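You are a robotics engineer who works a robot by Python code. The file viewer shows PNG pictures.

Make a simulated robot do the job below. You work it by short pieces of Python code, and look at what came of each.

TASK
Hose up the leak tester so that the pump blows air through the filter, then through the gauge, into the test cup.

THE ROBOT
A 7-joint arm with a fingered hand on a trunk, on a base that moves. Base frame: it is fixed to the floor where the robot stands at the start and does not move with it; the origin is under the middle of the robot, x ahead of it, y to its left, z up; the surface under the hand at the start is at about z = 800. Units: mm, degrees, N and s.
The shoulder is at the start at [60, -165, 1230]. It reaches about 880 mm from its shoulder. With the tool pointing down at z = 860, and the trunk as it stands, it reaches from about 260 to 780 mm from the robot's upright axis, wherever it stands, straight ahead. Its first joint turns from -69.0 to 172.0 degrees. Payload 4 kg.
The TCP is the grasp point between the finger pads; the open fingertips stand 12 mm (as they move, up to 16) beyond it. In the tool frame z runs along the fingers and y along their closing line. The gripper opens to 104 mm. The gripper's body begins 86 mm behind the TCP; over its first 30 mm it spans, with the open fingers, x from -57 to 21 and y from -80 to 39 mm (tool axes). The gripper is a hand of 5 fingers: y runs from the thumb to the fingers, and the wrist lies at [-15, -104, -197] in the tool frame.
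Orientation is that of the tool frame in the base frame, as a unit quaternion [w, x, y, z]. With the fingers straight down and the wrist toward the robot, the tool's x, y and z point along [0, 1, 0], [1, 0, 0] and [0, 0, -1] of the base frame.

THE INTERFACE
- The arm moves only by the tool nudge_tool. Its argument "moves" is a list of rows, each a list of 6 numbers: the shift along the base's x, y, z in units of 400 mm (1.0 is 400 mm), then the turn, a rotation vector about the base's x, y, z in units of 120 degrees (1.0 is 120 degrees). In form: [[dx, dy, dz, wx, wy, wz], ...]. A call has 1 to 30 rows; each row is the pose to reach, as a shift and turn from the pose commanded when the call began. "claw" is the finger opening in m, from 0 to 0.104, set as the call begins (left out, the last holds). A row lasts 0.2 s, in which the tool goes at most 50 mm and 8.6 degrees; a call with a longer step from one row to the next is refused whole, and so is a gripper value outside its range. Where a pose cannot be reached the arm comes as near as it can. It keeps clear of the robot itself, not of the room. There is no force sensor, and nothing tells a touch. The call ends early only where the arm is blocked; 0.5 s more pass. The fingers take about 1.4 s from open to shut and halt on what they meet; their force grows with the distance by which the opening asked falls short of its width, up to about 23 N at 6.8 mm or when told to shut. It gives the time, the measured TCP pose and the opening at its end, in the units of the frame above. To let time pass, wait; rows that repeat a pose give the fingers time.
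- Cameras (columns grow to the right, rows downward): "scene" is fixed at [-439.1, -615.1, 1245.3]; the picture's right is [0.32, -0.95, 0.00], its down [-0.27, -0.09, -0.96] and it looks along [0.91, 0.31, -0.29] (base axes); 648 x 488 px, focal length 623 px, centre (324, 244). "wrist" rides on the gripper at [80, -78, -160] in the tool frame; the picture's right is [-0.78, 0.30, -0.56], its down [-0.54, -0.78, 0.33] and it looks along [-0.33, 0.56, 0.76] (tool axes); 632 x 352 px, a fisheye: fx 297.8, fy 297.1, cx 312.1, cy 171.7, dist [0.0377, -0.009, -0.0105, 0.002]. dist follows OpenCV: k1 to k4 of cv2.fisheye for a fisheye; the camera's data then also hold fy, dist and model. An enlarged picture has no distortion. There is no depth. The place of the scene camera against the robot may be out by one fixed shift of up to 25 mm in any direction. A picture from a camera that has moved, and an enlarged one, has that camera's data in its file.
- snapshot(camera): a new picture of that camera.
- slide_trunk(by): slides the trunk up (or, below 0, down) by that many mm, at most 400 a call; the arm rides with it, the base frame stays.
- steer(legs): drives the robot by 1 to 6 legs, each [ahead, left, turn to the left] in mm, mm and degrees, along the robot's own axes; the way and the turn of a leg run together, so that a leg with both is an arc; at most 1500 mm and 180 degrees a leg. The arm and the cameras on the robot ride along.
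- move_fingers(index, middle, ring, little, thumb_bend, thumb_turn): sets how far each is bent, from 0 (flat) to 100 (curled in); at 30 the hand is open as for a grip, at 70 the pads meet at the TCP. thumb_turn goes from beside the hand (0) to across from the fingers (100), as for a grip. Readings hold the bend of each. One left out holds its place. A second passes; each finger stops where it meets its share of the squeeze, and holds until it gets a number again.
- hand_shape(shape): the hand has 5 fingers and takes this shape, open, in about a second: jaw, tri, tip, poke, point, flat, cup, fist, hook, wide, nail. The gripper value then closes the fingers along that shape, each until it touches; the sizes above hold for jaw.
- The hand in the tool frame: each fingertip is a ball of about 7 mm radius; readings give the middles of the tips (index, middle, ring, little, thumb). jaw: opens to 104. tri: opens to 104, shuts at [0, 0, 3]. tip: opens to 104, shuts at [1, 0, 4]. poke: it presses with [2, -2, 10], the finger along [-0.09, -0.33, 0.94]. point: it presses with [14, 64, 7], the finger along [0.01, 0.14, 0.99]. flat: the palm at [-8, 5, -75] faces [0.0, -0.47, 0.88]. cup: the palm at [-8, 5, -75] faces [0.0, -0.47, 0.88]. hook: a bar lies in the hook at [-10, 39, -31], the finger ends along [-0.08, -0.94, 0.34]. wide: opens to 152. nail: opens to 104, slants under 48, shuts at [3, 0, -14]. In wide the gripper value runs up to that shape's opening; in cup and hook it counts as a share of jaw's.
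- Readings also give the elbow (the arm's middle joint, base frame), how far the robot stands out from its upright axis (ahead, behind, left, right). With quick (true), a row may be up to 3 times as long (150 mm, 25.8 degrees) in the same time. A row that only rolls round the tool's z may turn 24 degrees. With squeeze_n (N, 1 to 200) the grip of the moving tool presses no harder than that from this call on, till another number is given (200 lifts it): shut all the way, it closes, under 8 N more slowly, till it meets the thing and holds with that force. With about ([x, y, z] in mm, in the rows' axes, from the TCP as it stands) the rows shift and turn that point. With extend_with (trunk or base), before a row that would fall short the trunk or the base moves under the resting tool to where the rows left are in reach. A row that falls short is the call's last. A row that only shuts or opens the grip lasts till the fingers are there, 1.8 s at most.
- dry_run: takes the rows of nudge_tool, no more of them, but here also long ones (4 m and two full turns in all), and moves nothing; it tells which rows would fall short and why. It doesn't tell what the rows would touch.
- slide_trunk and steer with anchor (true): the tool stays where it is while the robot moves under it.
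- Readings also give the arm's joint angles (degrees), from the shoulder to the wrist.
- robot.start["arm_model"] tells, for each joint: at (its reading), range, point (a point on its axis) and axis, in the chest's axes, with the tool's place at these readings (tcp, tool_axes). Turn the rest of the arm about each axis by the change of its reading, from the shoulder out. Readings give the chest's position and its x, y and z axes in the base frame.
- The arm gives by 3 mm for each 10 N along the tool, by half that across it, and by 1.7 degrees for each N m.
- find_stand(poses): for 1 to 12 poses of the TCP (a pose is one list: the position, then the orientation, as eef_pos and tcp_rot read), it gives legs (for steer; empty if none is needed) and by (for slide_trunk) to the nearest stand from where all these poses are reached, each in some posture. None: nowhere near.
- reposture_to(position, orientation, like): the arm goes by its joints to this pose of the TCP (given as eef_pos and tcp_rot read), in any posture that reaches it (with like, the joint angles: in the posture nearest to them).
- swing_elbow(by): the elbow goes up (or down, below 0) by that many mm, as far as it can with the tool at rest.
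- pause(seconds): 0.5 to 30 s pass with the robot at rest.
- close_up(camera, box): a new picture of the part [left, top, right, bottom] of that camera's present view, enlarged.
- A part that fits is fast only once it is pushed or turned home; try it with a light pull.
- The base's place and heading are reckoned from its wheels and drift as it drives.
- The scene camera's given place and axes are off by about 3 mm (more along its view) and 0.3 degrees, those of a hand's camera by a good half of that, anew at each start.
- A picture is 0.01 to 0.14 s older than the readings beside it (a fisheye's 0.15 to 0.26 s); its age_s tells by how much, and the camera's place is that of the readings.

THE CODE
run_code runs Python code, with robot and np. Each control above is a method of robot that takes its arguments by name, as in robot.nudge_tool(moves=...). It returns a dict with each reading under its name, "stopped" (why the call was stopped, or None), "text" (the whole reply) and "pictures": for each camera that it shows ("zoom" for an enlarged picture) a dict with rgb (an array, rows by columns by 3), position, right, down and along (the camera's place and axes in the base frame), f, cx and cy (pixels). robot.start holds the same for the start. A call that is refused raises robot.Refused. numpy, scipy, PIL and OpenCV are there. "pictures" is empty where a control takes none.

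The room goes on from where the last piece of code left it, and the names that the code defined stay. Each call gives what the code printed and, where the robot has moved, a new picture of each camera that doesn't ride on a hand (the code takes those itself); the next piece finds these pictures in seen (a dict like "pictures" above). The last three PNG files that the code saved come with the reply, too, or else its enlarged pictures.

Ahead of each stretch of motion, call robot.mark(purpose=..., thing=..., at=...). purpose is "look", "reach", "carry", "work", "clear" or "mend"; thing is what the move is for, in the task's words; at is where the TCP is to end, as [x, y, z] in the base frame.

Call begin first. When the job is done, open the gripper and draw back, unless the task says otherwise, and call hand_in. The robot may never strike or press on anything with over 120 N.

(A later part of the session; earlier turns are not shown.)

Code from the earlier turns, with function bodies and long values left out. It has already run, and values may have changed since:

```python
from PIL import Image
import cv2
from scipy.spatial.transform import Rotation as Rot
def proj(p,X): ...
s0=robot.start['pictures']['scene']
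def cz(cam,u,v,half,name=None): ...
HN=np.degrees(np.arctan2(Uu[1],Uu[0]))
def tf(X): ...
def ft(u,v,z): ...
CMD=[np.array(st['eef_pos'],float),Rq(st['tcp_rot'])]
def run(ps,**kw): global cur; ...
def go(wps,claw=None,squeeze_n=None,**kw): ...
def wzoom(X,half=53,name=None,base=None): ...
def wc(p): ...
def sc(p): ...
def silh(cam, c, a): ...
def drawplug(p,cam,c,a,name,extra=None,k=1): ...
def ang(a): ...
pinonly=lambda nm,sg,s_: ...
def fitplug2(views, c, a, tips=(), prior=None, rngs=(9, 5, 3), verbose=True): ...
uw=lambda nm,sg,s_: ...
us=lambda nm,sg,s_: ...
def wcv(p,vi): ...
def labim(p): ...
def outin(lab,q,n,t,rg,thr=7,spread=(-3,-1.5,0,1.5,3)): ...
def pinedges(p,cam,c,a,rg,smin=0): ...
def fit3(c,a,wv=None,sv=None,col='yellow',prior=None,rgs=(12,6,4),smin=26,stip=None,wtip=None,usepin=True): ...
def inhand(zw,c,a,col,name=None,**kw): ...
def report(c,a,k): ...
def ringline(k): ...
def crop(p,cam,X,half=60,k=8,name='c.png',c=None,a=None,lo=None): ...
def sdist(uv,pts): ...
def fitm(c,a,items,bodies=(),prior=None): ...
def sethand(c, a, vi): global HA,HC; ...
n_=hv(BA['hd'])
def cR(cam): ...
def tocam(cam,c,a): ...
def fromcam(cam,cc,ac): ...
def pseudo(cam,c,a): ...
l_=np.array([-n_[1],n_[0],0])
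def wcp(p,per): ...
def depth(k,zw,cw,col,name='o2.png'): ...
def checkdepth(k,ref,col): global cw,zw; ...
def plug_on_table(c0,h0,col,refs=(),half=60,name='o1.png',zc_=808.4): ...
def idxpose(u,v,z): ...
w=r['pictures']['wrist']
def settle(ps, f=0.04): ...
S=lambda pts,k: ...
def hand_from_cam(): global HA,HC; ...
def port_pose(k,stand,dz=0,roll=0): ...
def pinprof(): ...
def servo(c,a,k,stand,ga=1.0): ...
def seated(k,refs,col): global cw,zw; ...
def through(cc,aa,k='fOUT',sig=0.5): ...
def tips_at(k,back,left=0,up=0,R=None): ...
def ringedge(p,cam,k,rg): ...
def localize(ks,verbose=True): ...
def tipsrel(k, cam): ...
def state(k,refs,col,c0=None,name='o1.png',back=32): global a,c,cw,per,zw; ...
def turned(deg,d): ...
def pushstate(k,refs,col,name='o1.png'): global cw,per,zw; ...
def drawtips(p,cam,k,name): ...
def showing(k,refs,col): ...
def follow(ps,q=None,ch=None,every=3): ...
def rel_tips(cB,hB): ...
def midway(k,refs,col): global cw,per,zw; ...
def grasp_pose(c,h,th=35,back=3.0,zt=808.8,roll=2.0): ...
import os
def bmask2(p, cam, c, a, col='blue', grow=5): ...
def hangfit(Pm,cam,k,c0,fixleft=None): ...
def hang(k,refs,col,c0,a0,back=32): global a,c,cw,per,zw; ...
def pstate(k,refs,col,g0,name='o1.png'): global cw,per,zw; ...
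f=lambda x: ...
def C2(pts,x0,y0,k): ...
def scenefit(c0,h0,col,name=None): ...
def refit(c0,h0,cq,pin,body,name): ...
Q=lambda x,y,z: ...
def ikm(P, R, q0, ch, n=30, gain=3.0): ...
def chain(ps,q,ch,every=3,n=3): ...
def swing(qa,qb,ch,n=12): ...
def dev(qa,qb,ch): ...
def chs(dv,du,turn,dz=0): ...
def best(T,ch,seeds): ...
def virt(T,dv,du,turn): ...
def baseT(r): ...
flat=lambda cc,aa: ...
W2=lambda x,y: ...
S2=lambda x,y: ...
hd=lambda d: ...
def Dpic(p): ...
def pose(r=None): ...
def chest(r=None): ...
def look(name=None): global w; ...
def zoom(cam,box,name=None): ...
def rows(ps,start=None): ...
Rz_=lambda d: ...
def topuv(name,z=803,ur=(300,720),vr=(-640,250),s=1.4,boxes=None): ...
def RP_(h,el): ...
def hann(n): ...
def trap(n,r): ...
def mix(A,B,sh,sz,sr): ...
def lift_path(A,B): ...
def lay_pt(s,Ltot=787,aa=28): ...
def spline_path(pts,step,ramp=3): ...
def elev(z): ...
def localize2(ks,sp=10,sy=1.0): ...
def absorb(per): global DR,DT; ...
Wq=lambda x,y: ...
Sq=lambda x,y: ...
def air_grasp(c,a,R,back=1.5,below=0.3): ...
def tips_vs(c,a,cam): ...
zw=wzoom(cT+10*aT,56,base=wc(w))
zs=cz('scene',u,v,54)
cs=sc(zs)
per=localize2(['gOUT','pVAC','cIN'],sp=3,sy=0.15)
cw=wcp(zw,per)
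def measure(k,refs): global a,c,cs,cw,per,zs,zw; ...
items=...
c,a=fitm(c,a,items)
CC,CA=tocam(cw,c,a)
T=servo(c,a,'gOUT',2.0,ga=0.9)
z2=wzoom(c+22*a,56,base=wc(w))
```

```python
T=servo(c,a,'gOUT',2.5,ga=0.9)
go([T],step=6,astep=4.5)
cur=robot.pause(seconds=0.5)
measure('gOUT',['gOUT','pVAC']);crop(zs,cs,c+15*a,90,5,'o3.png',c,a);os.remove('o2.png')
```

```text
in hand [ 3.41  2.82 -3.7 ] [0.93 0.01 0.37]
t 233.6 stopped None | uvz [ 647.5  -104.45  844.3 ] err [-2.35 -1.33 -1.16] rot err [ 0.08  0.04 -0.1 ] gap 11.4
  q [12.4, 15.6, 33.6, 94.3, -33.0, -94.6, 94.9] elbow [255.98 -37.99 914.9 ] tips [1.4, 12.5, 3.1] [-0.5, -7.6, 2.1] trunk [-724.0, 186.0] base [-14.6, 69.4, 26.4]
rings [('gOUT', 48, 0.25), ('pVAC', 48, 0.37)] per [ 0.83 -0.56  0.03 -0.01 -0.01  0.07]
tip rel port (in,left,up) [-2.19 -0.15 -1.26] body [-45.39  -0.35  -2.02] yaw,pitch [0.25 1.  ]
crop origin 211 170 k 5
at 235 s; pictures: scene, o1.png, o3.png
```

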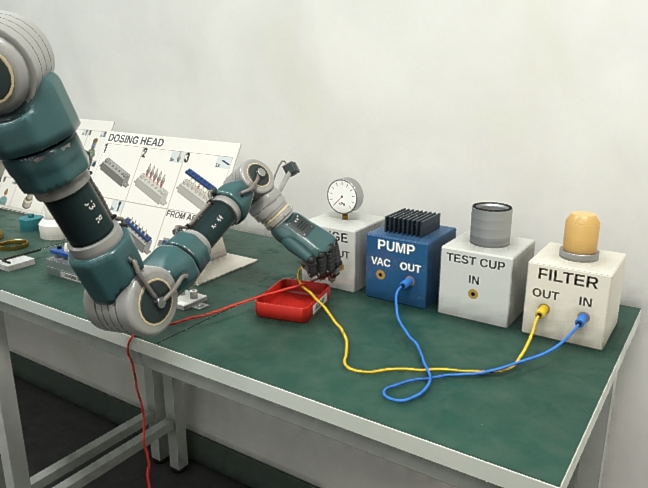

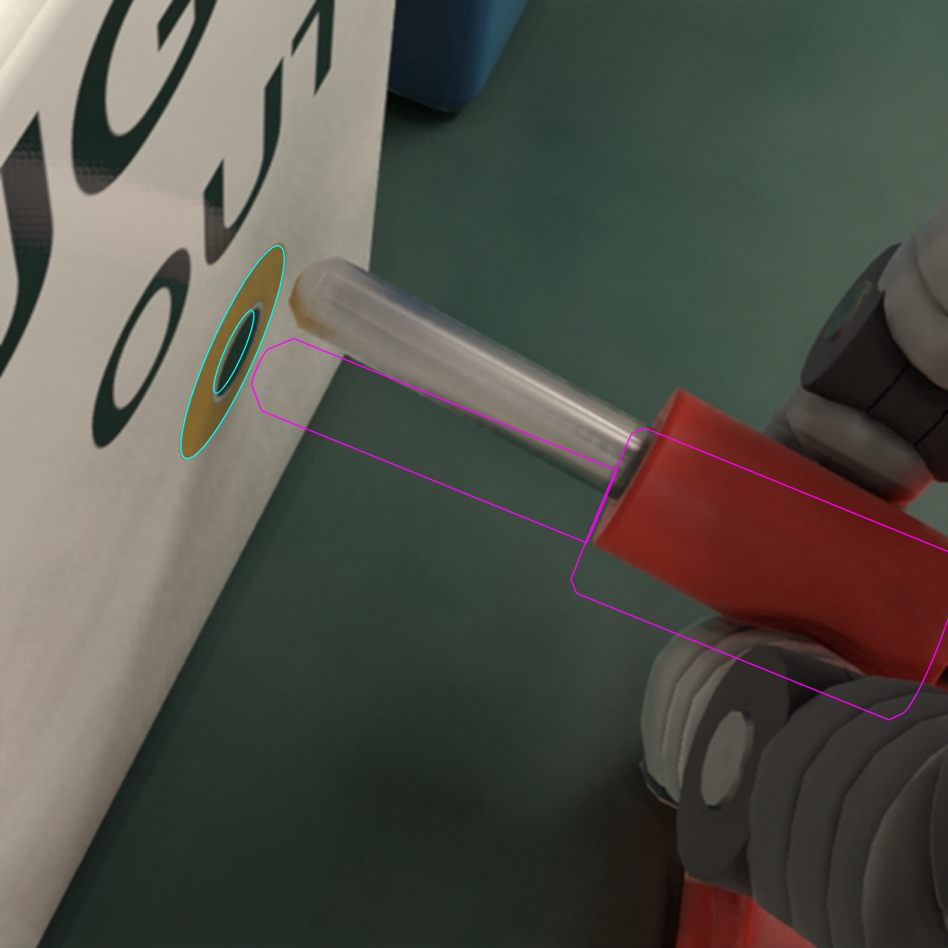

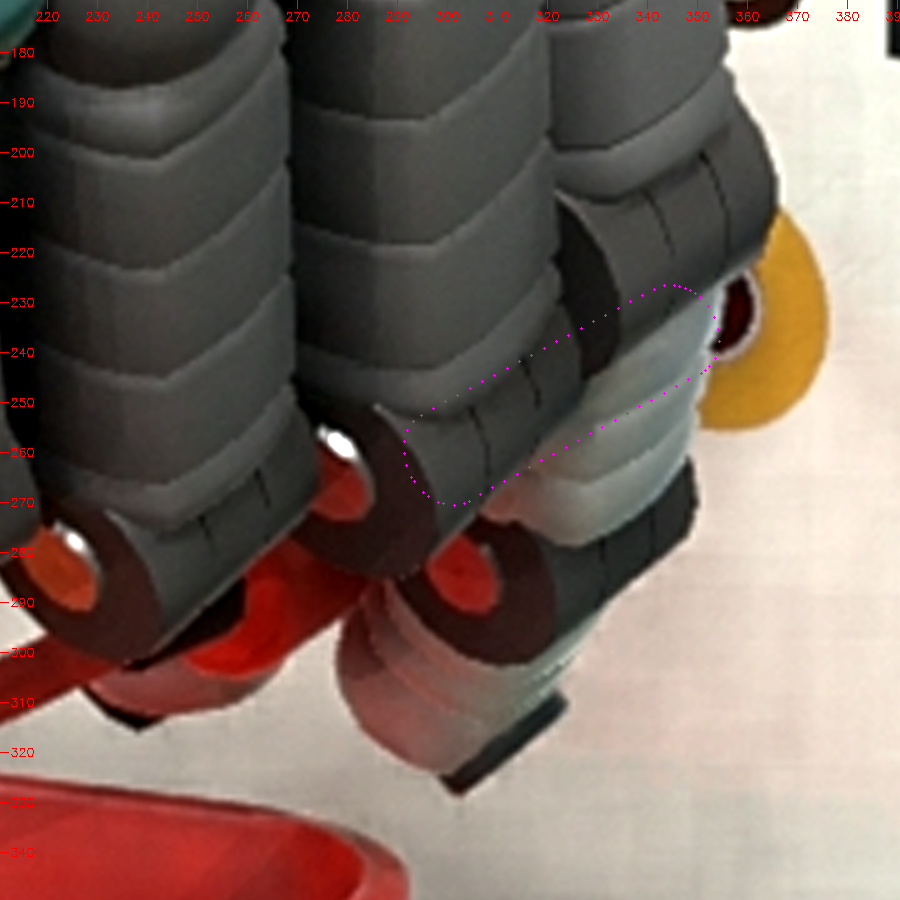

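```python
items=[(cw,'pin',np.array(S([(290,298),(350,261),(500,346),(648,429),(308,332),(460,415),(610,495)],1.5)),1.0),(cw,'body',np.array(S([(690,392),(770,437),(930,522),(600,535),(660,580),(720,614)],1.5)),1.0),
 (cs,'body',C2([(230,676),(285,650),(360,599)],211,170,5),1.0)]
c,a=fitm(c+[0,0,4],(a+[0,0,0.15])/np.linalg.norm(a+[0,0,0.15]),items);report(c,a,'gOUT');tips_vs(c,a,cw)
drawplug(zw,cw,c,a,'o1.png',k=1.2,extra=ringline('gOUT'))
CC,CA=tocam(cw,c,a);hand_from_cam()
look('w.png');z2=wzoom(c,70,base=wc(w));drawplug(z2,wcp(z2,per),*fromcam(wcp(z2,per),CC,CA),'o3.png',k=1.5)
```

```text
res [ 1.8  0.5 -1.  -2.1 -0.4 -0.1 -0.8]
   res [-0.8 -1.4  0.7 -2.6 -1.   0. ]
   res [ 0.4 -0.8  0.8]
tip rel port (in,left,up) [-4.21 -2.69 10.49] body [-46.5   -1.33   1.79] yaw,pitch [-1.84 11.61]
tip along,right,up [ -0.3   8.9 -11. ] z 842.3
tip along,right,up [ -3.1 -11.1 -10.4] z 842.7
in hand [ 4.09  3.61 -7.63] [0.98 0.04 0.19]
at 235 s; pictures: o1.png, w.png, o3.png
```

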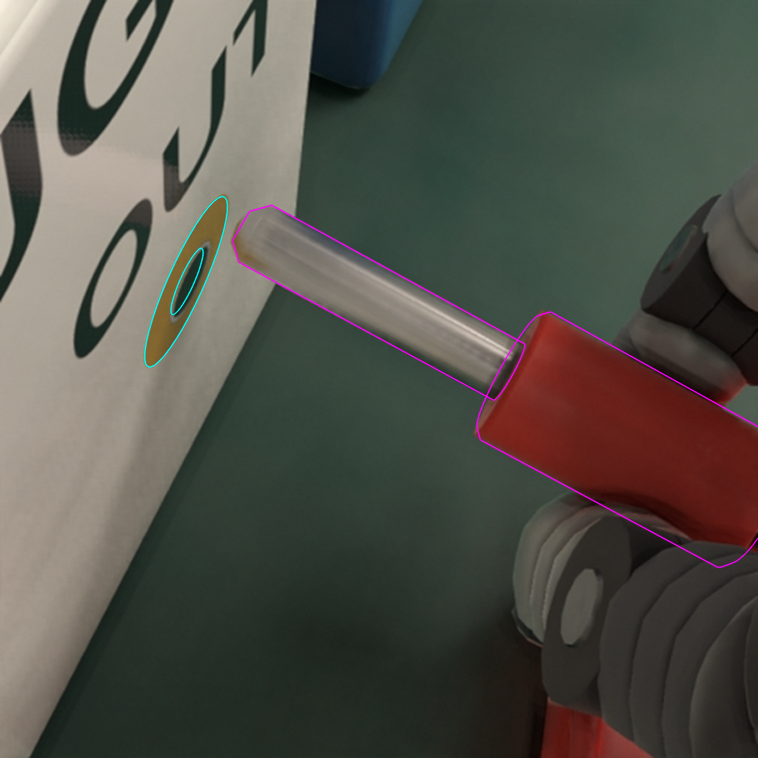

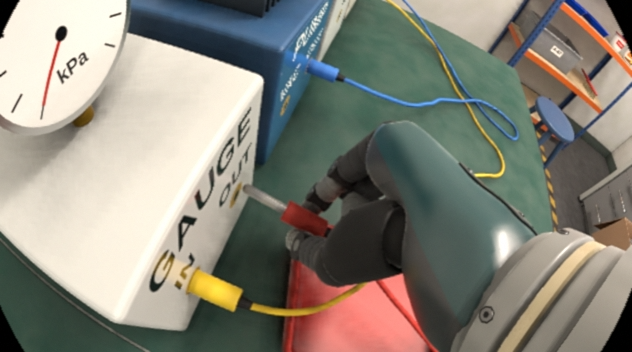

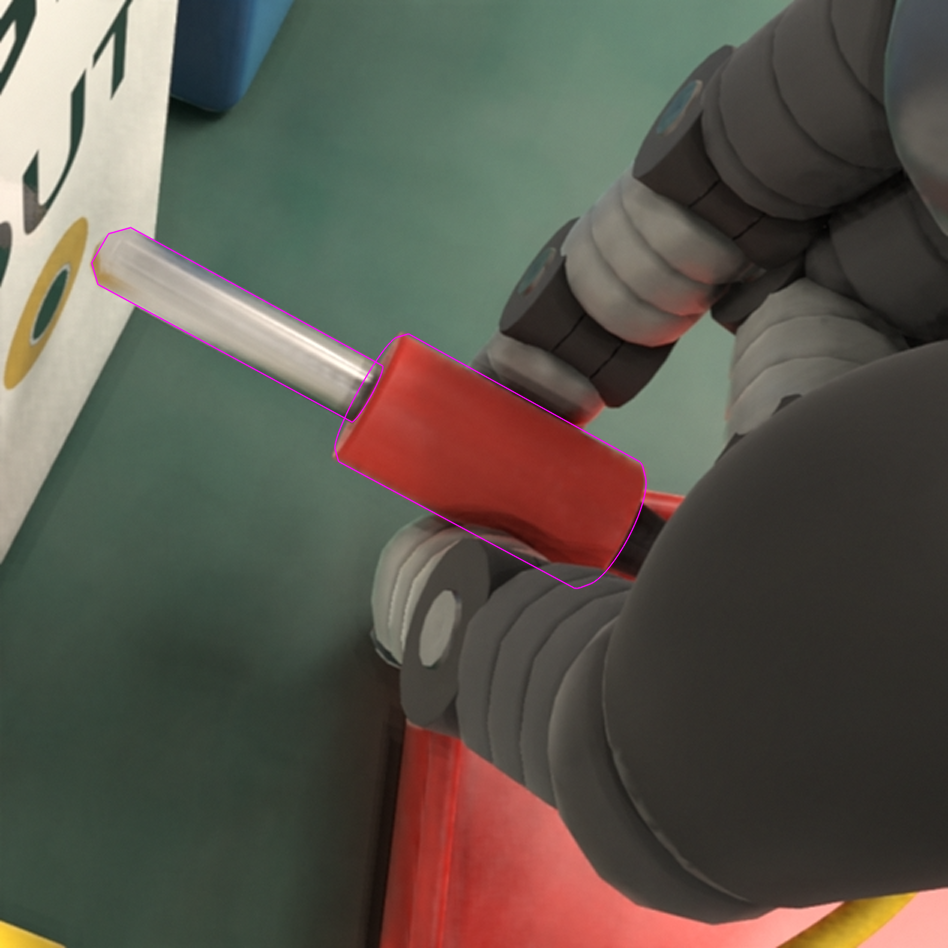

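```python
X=ft(635,-85,830);z2=wzoom(X,70,base=wc(w));c2_=wcp(z2,per)
im=cv2.resize(z2['rgb'],None,fx=1.4,fy=1.4,interpolation=cv2.INTER_CUBIC)
for u_ in(630,640,650):
    for v_ in(-60,-70,-80,-90):
        uv=(proj(c2_,ft(u_,v_,829.7))+0.5)*1.4;cv2.drawMarker(im,(int(uv[0]),int(uv[1])),(0,255,255),cv2.MARKER_CROSS,8,1);cv2.putText(im,f'{u_},{v_}',(int(uv[0])+3,int(uv[1])-3),0,0.35,(255,255,255),1)
Image.fromarray(im).save('o1.png')
u,v=proj(sc(s0),ft(610,-95,835));z3=cz('scene',u,v,54);c3_=sc(z3);im=cv2.resize(z3['rgb'],None,fx=1.6,fy=1.6,interpolation=cv2.INTER_CUBIC)
old=[ft(636,-59,829.7),ft(647,-109,829.7),ft(638,-123,829.7),ft(578,-137,829.7)]
for X in old:
    uv=(proj(c3_,X)+0.5)*1.6;cv2.drawMarker(im,(int(uv[0]),int(uv[1])),(0,255,255),cv2.MARKER_CROSS,10,1)
Image.fromarray(im).save('o2.png')
```

```text
at 235 s; pictures: o1.png, o2.png
```

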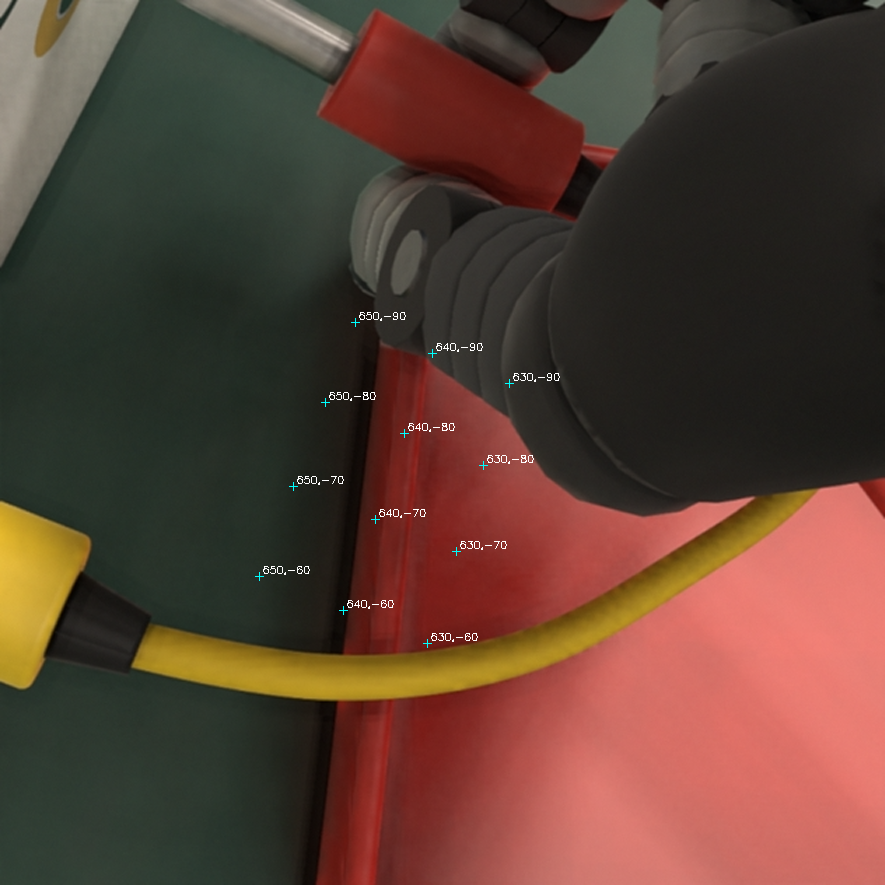

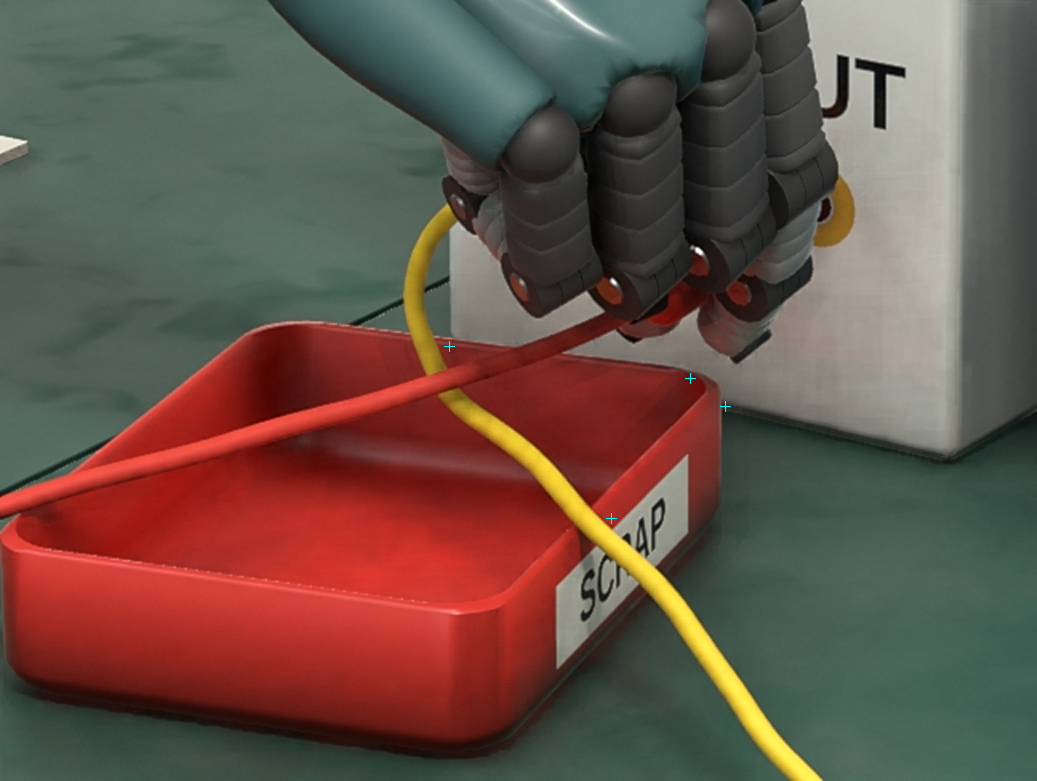

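```python
P0,R0=CMD[0].copy(),CMD[1]
d=ft(623,-93,835)-c;print(tf(d))
robot.mark(purpose='mend',thing='red hose plug, rest it on the tray rim to grip it anew',at=[float(x) for x in P0+d])
go([(P0+d*[1,1,0.1],R0),(P0+d,R0)],step=12,blend=6,claw=0.0,squeeze_n=6)
look();per=localize2(['gOUT','pVAC'],sp=1.2,sy=0.12)
cT=ft(623,-93,835);zw=wzoom(cT+10*n_,60,base=wc(w));cw=wcp(zw,per);c,a=fromcam(cw,CC,CA);print(tf(c),ang(a));drawplug(zw,cw,c,a,'o1.png',k=1.3)
u,v=proj(sc(s0),cT);zs=cz('scene',u,v,54);cs=sc(zs);drawplug(zs,cs,c,a,'o2.png',k=1.5)
```

```text
[-25.79  15.68 -18.32]
t 236.4 stopped None | uvz [621.33 -87.97 824.8 ] err [-2.73 -0.53 -2.33] rot err [ 0.08  0.04 -0.1 ] gap 9.5
  q [8.9, 12.1, 32.0, 97.5, -34.2, -94.6, 97.8] elbow [224.85 -37.42 905.1 ] tips [0.5, 10.9, 3.4] [1.8, -6.5, 2.0] trunk [-724.0, 186.0] base [-14.6, 69.3, 26.4]
rings [('gOUT', 48, 0.27), ('pVAC', 48, 0.47)] per [ 0.14 -1.31  1.02 -0.13  0.02  0.14]
[623.35 -93.12 836.03] [-17.02  11.61]
at 237 s; pictures: scene, o1.png, o2.png
```

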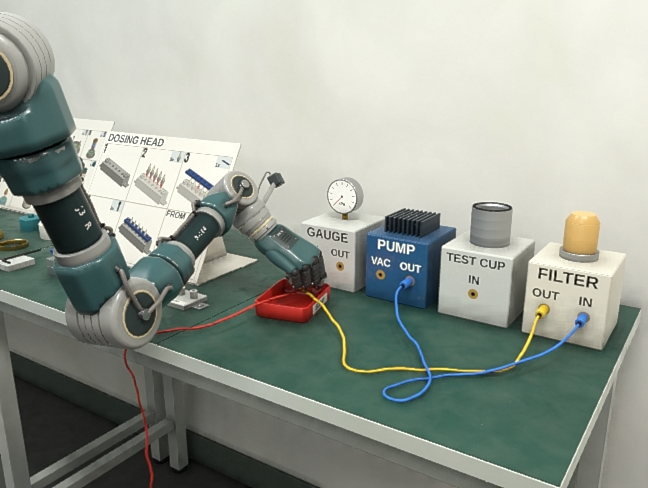

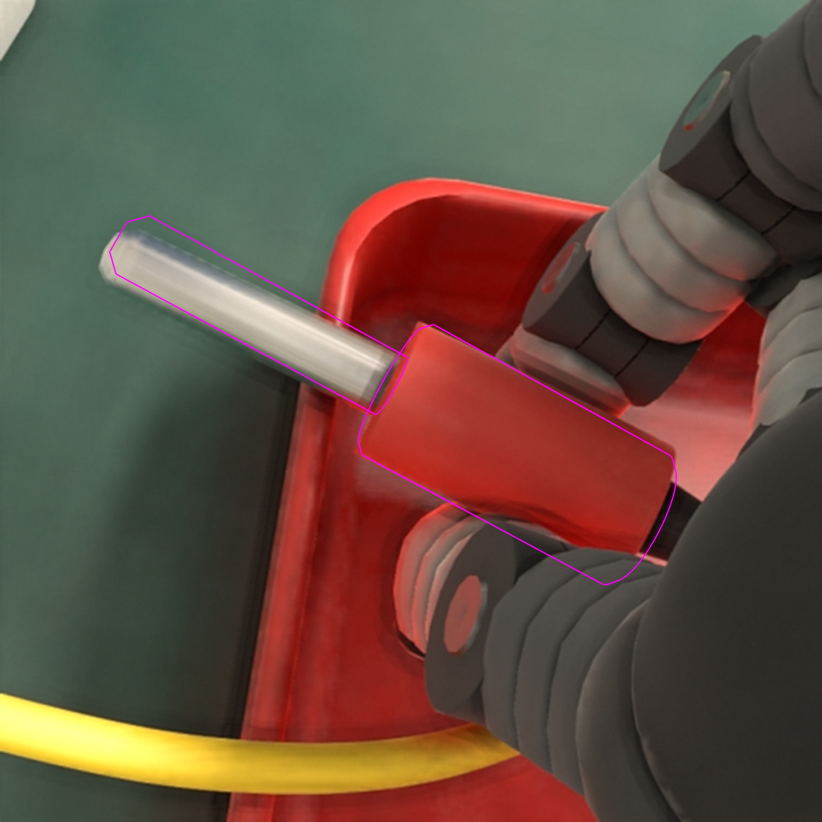

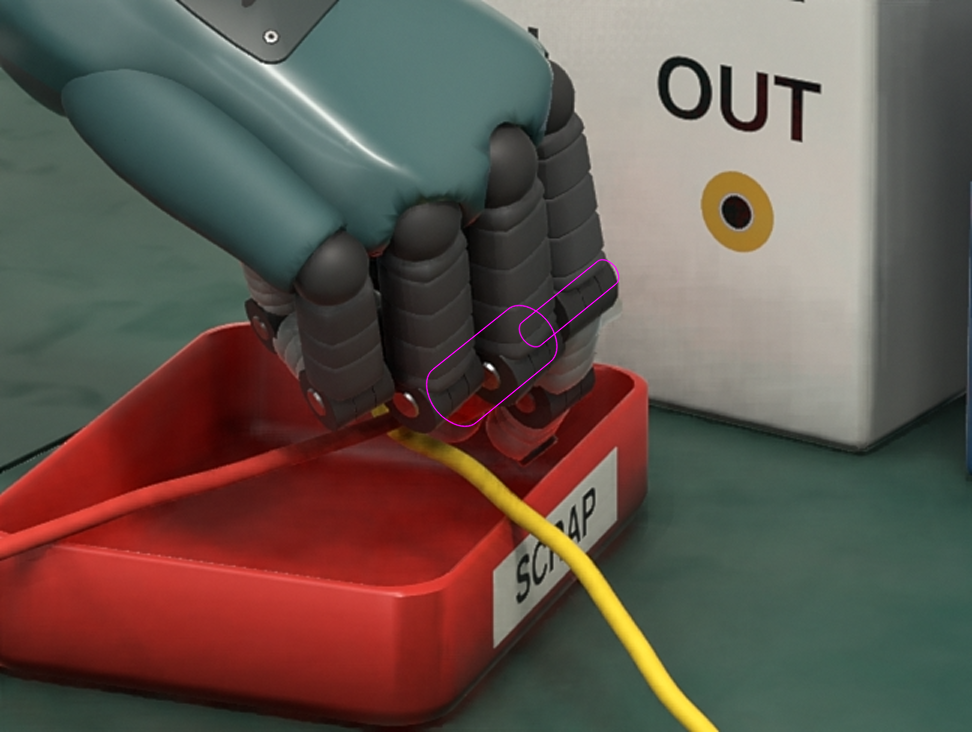

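```python
P0,R0=CMD[0].copy(),CMD[1]
run([(P0+[0,0,z],R0) for z in(0.5,4,8,9.5)],claw=0.023,squeeze_n=200)
cur=robot.pause(seconds=0.5)
look();per=localize2(['gOUT','pVAC'],sp=1.2,sy=0.12)
cT=ft(623,-93,833);zw=wzoom(cT+10*n_,56,base=wc(w));cw=wcp(zw,per);drawplug(zw,cw,cT,n_,'o1.png',k=1.5)
zs=cz('scene',u,v,54);cs=sc(zs);crop(zs,cs,cT+8*n_,120,4,'o2.png');
```

```text
t 240.1 stopped None | uvz [622.47 -87.96 834.9 ] err [-1.59 -0.53 -1.73] rot err [ 0.08  0.04 -0.1 ] gap 24.6
  q [9.5, 12.5, 32.0, 98.4, -34.2, -95.8, 96.7] elbow [230.5 -36.1 907.9] tips [-1.1, 18.5, 4.6] [-0.1, -19.4, 2.8] trunk [-724.0, 186.0] base [-14.6, 69.4, 26.4]
rings [('gOUT', 48, 0.29), ('pVAC', 48, 0.4)] per [ 0.33 -1.01 -0.3   0.    0.01  0.11]
crop origin 221 125 k 4
at 241 s; pictures: scene, o1.png, o2.png
```

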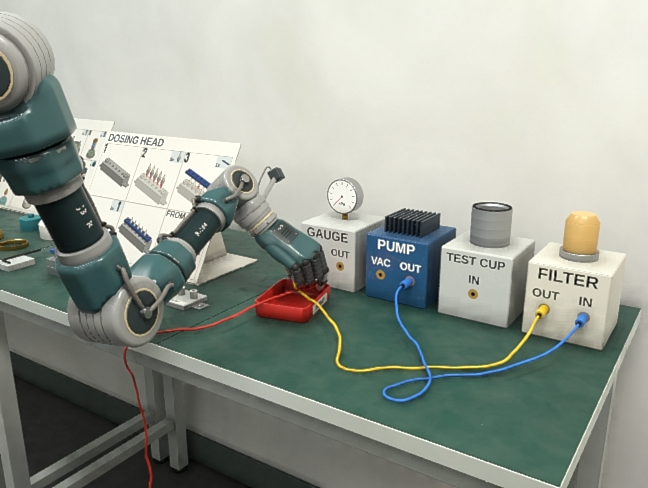

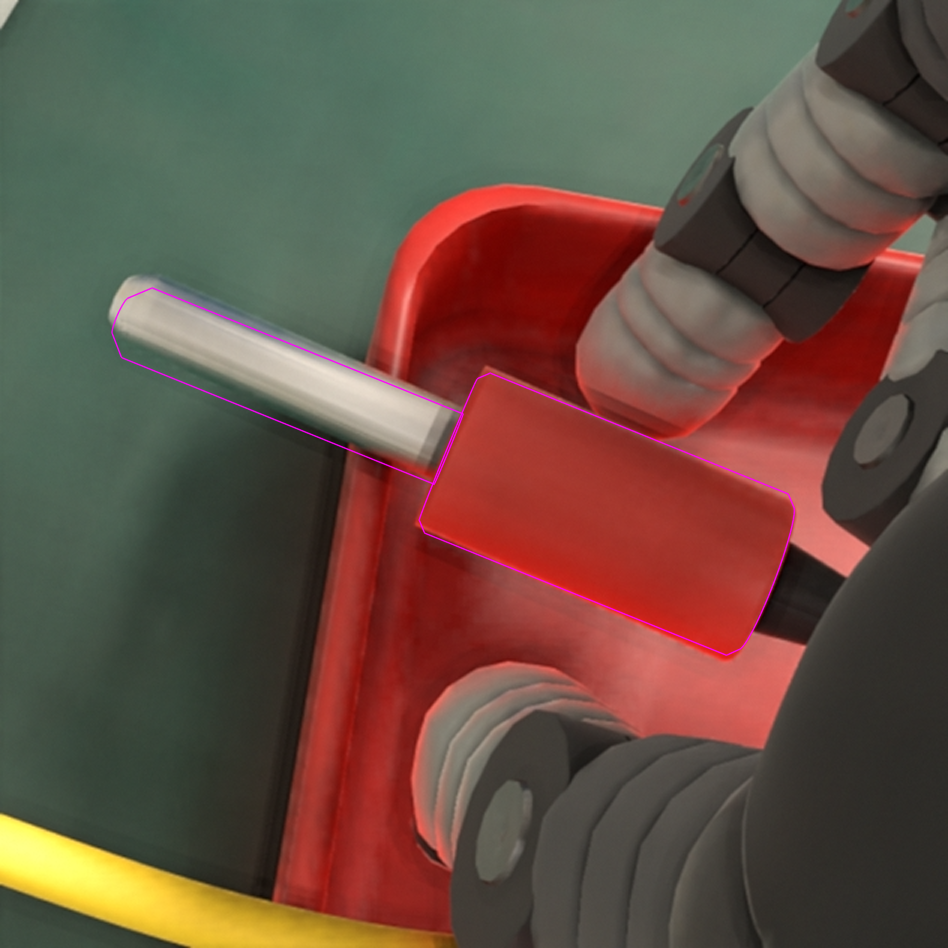

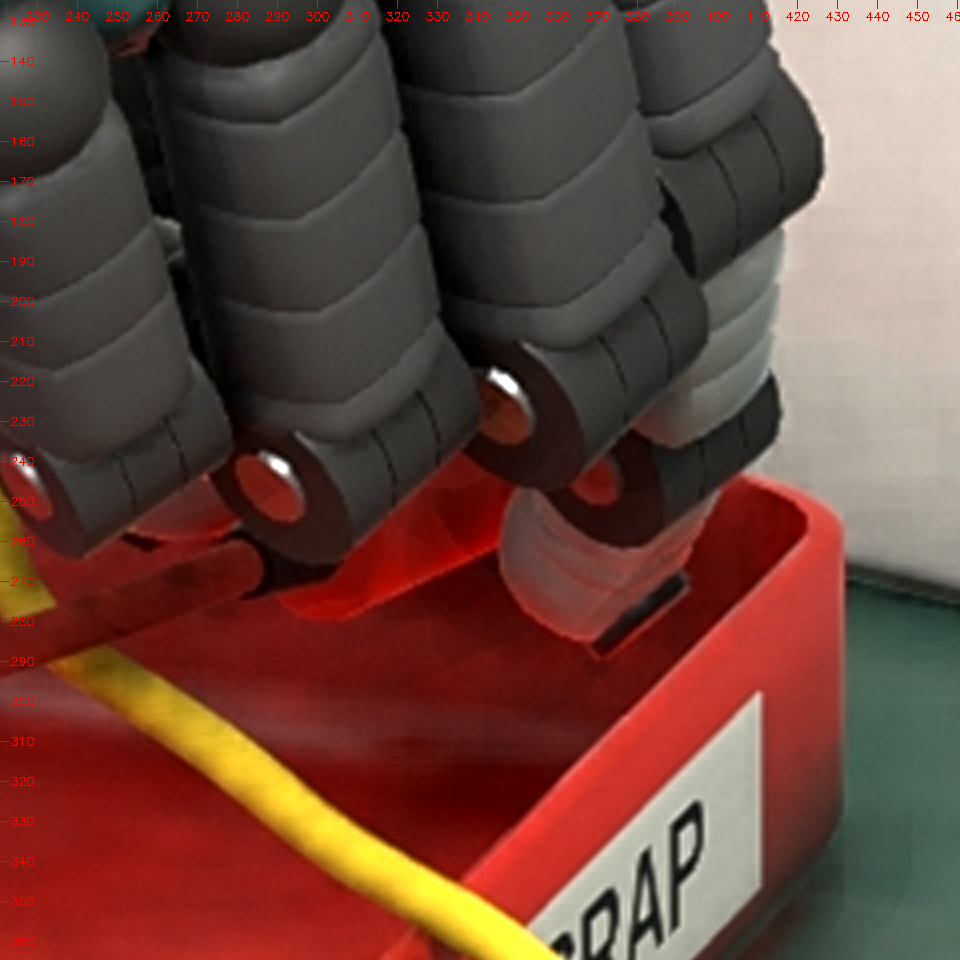

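```python
items=[(cw,'pin',np.array(S([(108,315),(150,277),(300,337),(455,404),(125,347),(270,407),(425,471)],1.5)),1.0),(cw,'body',np.array(S([(495,371),(590,410),(785,492),(419,520),(440,537),(715,657),(770,595)],1.5)),1.0),
 (cs,'body',C2([(325,620),(400,590),(490,549),(290,610)],221,125,4),1.0)]
cT,aT=fitm(ft(623,-93,833),n_,items);print(tf(cT),ang(aT)-[HN,0],'axis height at rim',cT[2]+aT[2]*20);m,B=tips_vs(cT,aT,cw)
drawplug(zw,cw,cT,aT,'o1.png',k=1.2)
c2,a2=fitm(cT,aT,items,prior=lambda cc,aa:[(cc[2]+aa[2]*20-832.8)/0.3]);print(tf(c2),ang(a2)-[HN,0]);tips_vs(c2,a2,cw)
print(np.degrees(np.arcsin(pose()[1].apply([0.819,0,0.574])[2])),ang(pose()[1].apply([0.819,0,0.574]))-[HN,0])
```

```text
res [ 1.4 -0.3  0.3  0.1  0.5 -1.  -2.6]
   res [-1.4 -0.3  1.  -0.7  0.8  1.9  0.5]
   res [-0.1 -0.6  0.8  0.8]
[623.24 -92.12 835.29] [-1.05  0.77] axis height at rim 835.5626457412172
tip along,right,up [ 1.  14.9 -4.3] z 830.9
tip along,right,up [  0.1 -23.   -2.3] z 833.2
   res [ 3.3  1.   0.5  0.3  0.8 -0.9 -2.5]
   res [-1.1  0.   1.1 -1.   1.1  1.9  3. ]
   res [-0.4 -1.3 -1.1  0.5]
   res [5.6]
[623.33 -92.31 834.84] [-1.82 -1.01]
tip along,right,up [ 1.2 14.6 -3.8] z 830.9
tip along,right,up [ -0.2 -23.2  -1.8] z 833.2
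-12.500112151647249 [  0.56 -12.5 ]
at 241 s; pictures: o1.png
```

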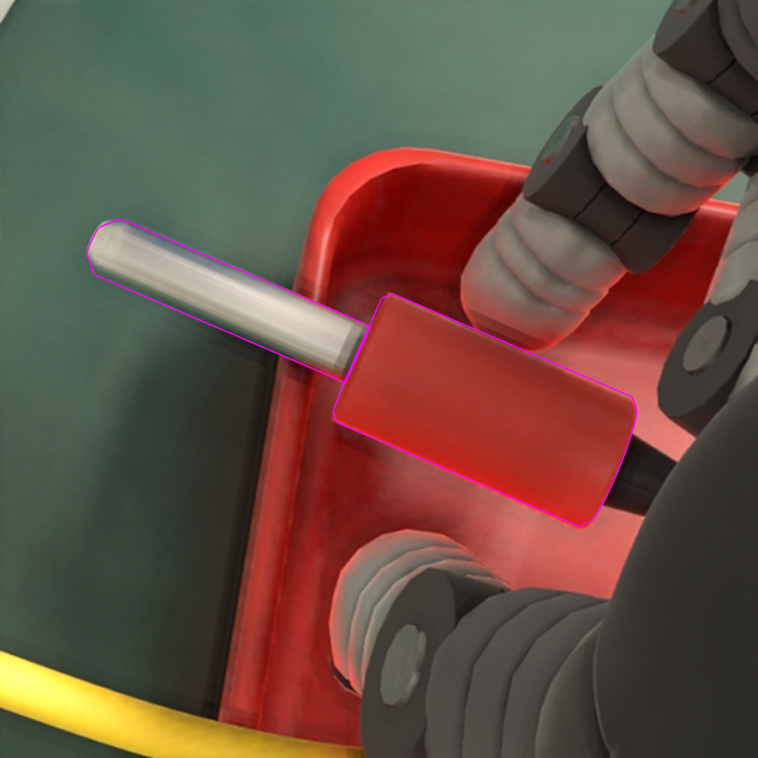

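```python
m,B=tips_vs(cT,aT,cw);P0,R0=CMD[0].copy(),CMD[1]
dR=Rot.from_rotvec(np.radians(-5)*l_)*Rot.from_euler('z',-1.5,degrees=True)
T=(P0+(np.array([-1.8,0,1.0])-m)@B,dR*R0)
robot.mark(purpose='mend',thing='red hose plug, grip it anew',at=[float(x) for x in T[0]])
go([T],step=5,astep=4)
cur=robot.pause(seconds=0.5);look();per=localize2(['gOUT','pVAC'],sp=1.2,sy=0.12)
zw=wzoom(cT+10*n_,56,base=wc(w));cw=wcp(zw,per);drawplug(zw,cw,cT,aT,'o1.png',k=1.3);m,B=tips_vs(cT,aT,cw)
zs=cz('scene',u,v,54);cs=sc(zs);drawplug(zs,cs,cT,aT,'o2.png',k=1.5)
```

```text
tip along,right,up [ 1.  14.9 -4.3] z 830.9
tip along,right,up [  0.1 -23.   -2.3] z 833.2
t 241.4 stopped None | uvz [619.28 -91.84 840.4 ] err [-2.3  -0.33 -0.45] rot err [-0.04  0.3   0.04] gap 24.6
  q [6.5, 12.4, 31.2, 101.1, -34.0, -93.8, 101.8] elbow [214.58 -45.8  901.5 ] tips [-1.1, 18.5, 4.6] [-0.1, -19.4, 2.8] trunk [-724.0, 186.0] base [-14.6, 69.4, 26.4]
rings [('gOUT', 48, 0.28), ('pVAC', 48, 0.47)] per [-0.19 -0.91  0.11 -0.08  0.03  0.22]
tip along,right,up [-1.3 19.1  0.8] z 836.0
tip along,right,up [ -1.6 -18.8   2.8] z 838.2
at 242 s; pictures: scene, o1.png, o2.png
```

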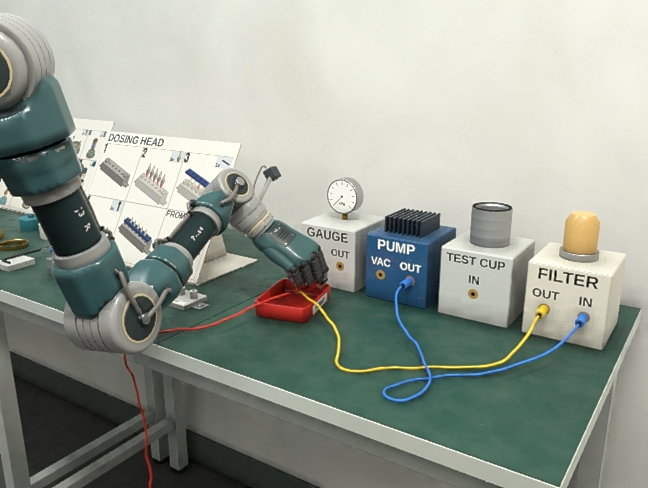

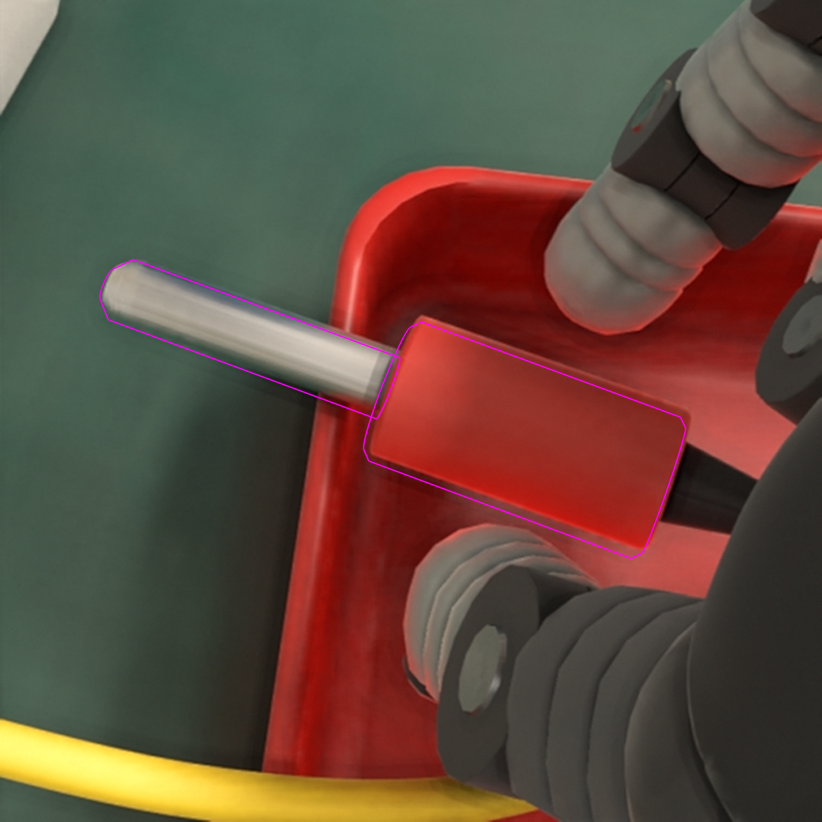

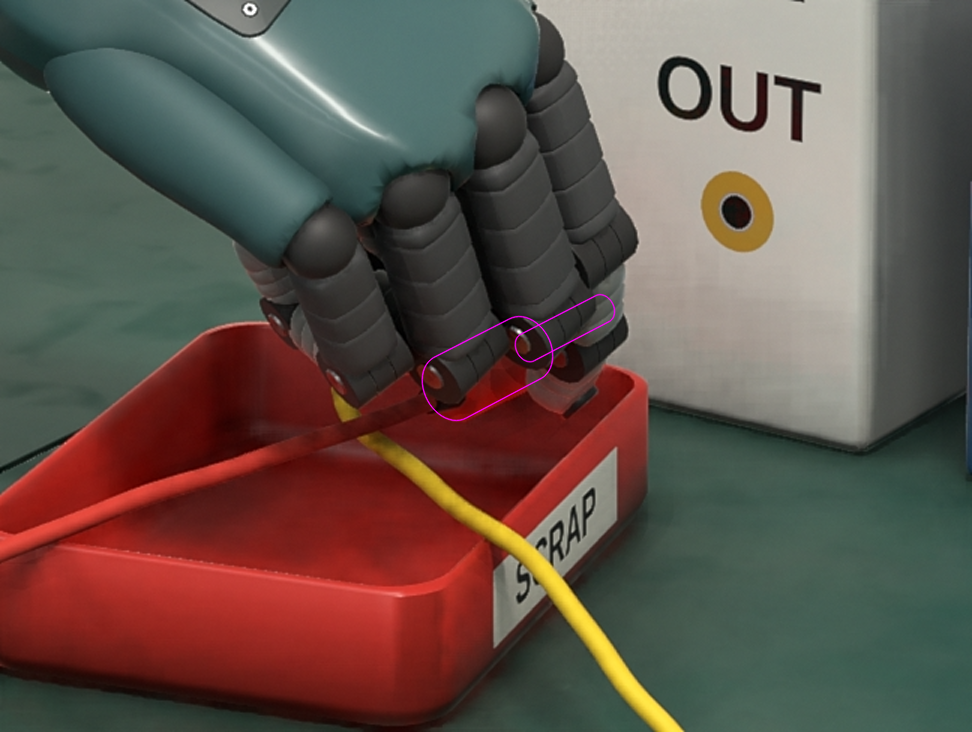

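```python
P0,R0=CMD[0].copy(),CMD[1]
T=(P0+np.array([0,0.3,-0.9])@B,R0)
run([T]*5,claw=0.0,squeeze_n=11)
look();per=localize2(['gOUT','pVAC'],sp=1.2,sy=0.12)
zw=wzoom(cT+10*n_,56,base=wc(w));cw=wcp(zw,per);drawplug(zw,cw,cT,aT,'o1.png',k=1.5);m,B=tips_vs(cT,aT,cw)
zs=cz('scene',u,v,54);cs=sc(zs);crop(zs,cs,cT+8*n_,90,5,'o2.png',cT,aT);
```

```text
t 243.9 stopped None | uvz [620.26 -93.54 839.1 ] err [-1.32 -1.74 -0.85] rot err [0.07 0.28 0.07] gap 10.7
  q [6.5, 12.4, 31.3, 101.0, -34.0, -93.7, 101.7] elbow [214.58 -45.8  901.5 ] tips [1.3, 10.8, 3.8] [0.4, -13.6, 2.7] trunk [-724.0, 186.0] base [-14.6, 69.3, 26.4]
rings [('gOUT', 48, 0.28), ('pVAC', 48, 0.41)] per [ 0.97 -0.37  0.5  -0.04 -0.01  0.04]
tip along,right,up [ 0.7 12.1  1.8] z 837.0
tip along,right,up [ -0.7 -12.3   2.3] z 837.7
crop origin 249 147 k 5
at 244 s; pictures: scene, o1.png, o2.png
```

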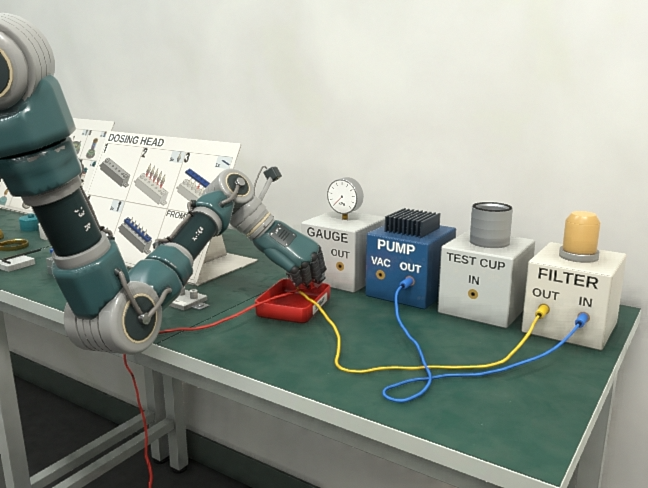

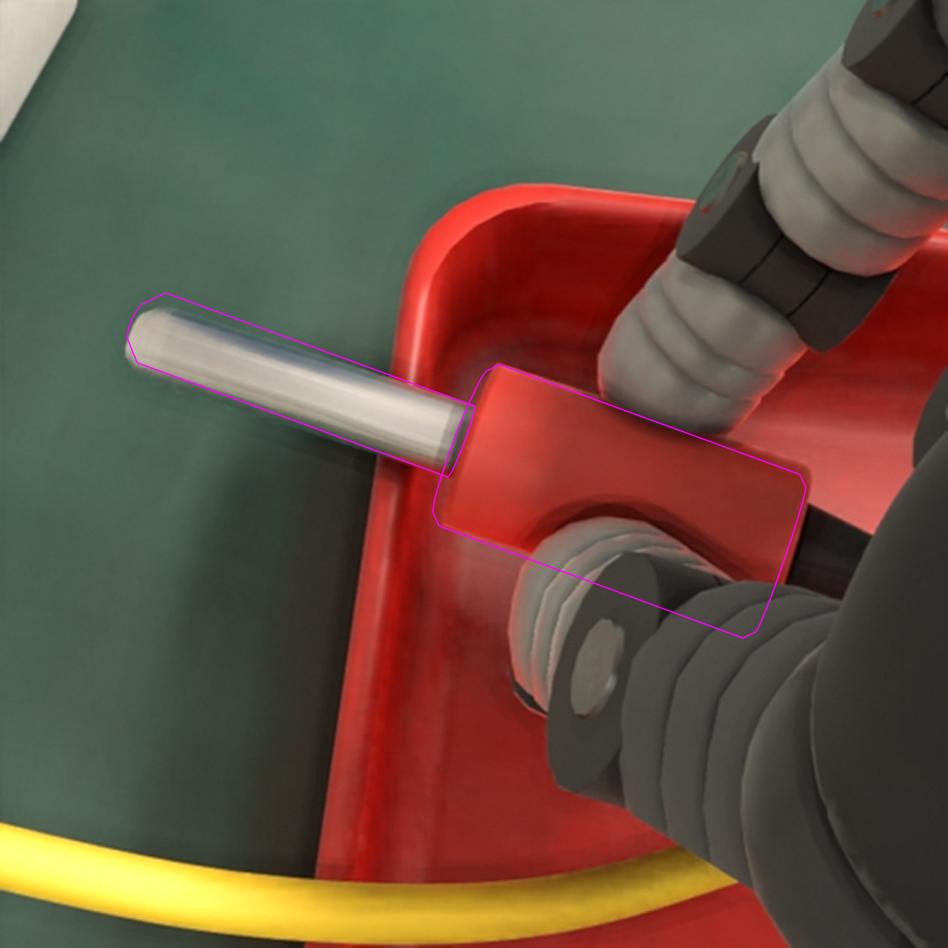

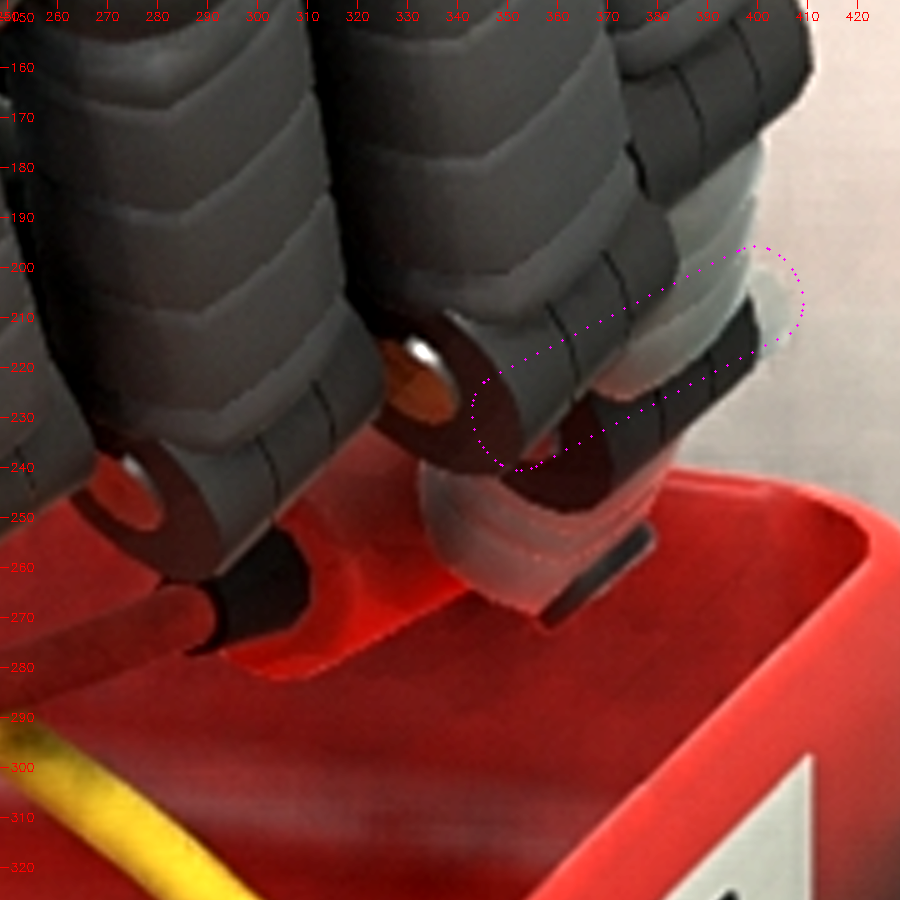

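```python
items=[(cw,'pin',np.array(S([(125,347),(170,307),(320,355),(470,406),(142,373),(290,422),(440,473)],1.5)),1.0),(cw,'body',np.array(S([(512,367),(600,396),(795,463),(441,510),(460,526),(800,545)],1.5)),1.0),
 (cs,'body',C2([(290,681),(370,646),(455,598),(235,663)],249,147,5),1.0),(cs,'pin',C2([(797,310),(762,361)],249,147,5),1.5)]
c,a=fitm(cT,aT,items);print(tf(c),ang(a)-[HN,0]);tips_vs(c,a,cw);CC,CA=tocam(cw,c,a)
P0,R0=CMD[0].copy(),CMD[1];T=servo(c,a,'gOUT',5.0);d=T[0]-P0
robot.mark(purpose='carry',thing='red hose plug to gauge OUT',at=[float(x) for x in T[0]+14*n_])
go([(P0+d*[0.15,0.15,0.75],R0),T],step=10,blend=6)
cur=robot.pause(seconds=0.5)
measure('gOUT',['gOUT','pVAC']);crop(zs,cs,c+15*a,90,5,'o3.png',c,a);os.remove('o2.png')
```

```text
res [ 2.8 -1.3 -0.5 -1.5 -0.  -1.2 -0.2]
   res [ 0.3  0.2 -1.6  0.3 -3.3  2.9]
   res [-0.3 -0.1  0.3 -0.2]
   res [1.6 2.2]
[622.8  -92.91 834.75] [1.23 1.41]
tip along,right,up [ 0.7 11.3  2.3] z 837.0
tip along,right,up [  0.3 -13.1   2.9] z 837.7
in hand [-0.67 -0.52  5.38] [ 0.9  -0.04  0.44]
t 245.7 stopped None | uvz [ 643.39 -108.37  856.4 ] err [-2.6  -2.17 -0.38] rot err [ 0.23  0.11 -0.12] gap 10.7
  q [10.9, 15.9, 32.8, 96.8, -33.4, -95.4, 99.4] elbow [248.25 -45.37 913.3 ] tips [1.3, 10.8, 3.8] [-0.2, -11.3, 1.7] trunk [-724.0, 186.0] base [-14.6, 69.4, 26.4]
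rings [('gOUT', 48, 0.28), ('pVAC', 48, 0.4)] per [ 1.09 -1.3   0.54 -0.06 -0.01  0.05]
tip rel port (in,left,up) [-5.49 -0.65 -0.11] body [-48.69  -0.51  -0.24] yaw,pitch [-0.19  0.18]
crop origin 210 169 k 5
at 247 s; pictures: scene, o1.png, o3.png
```

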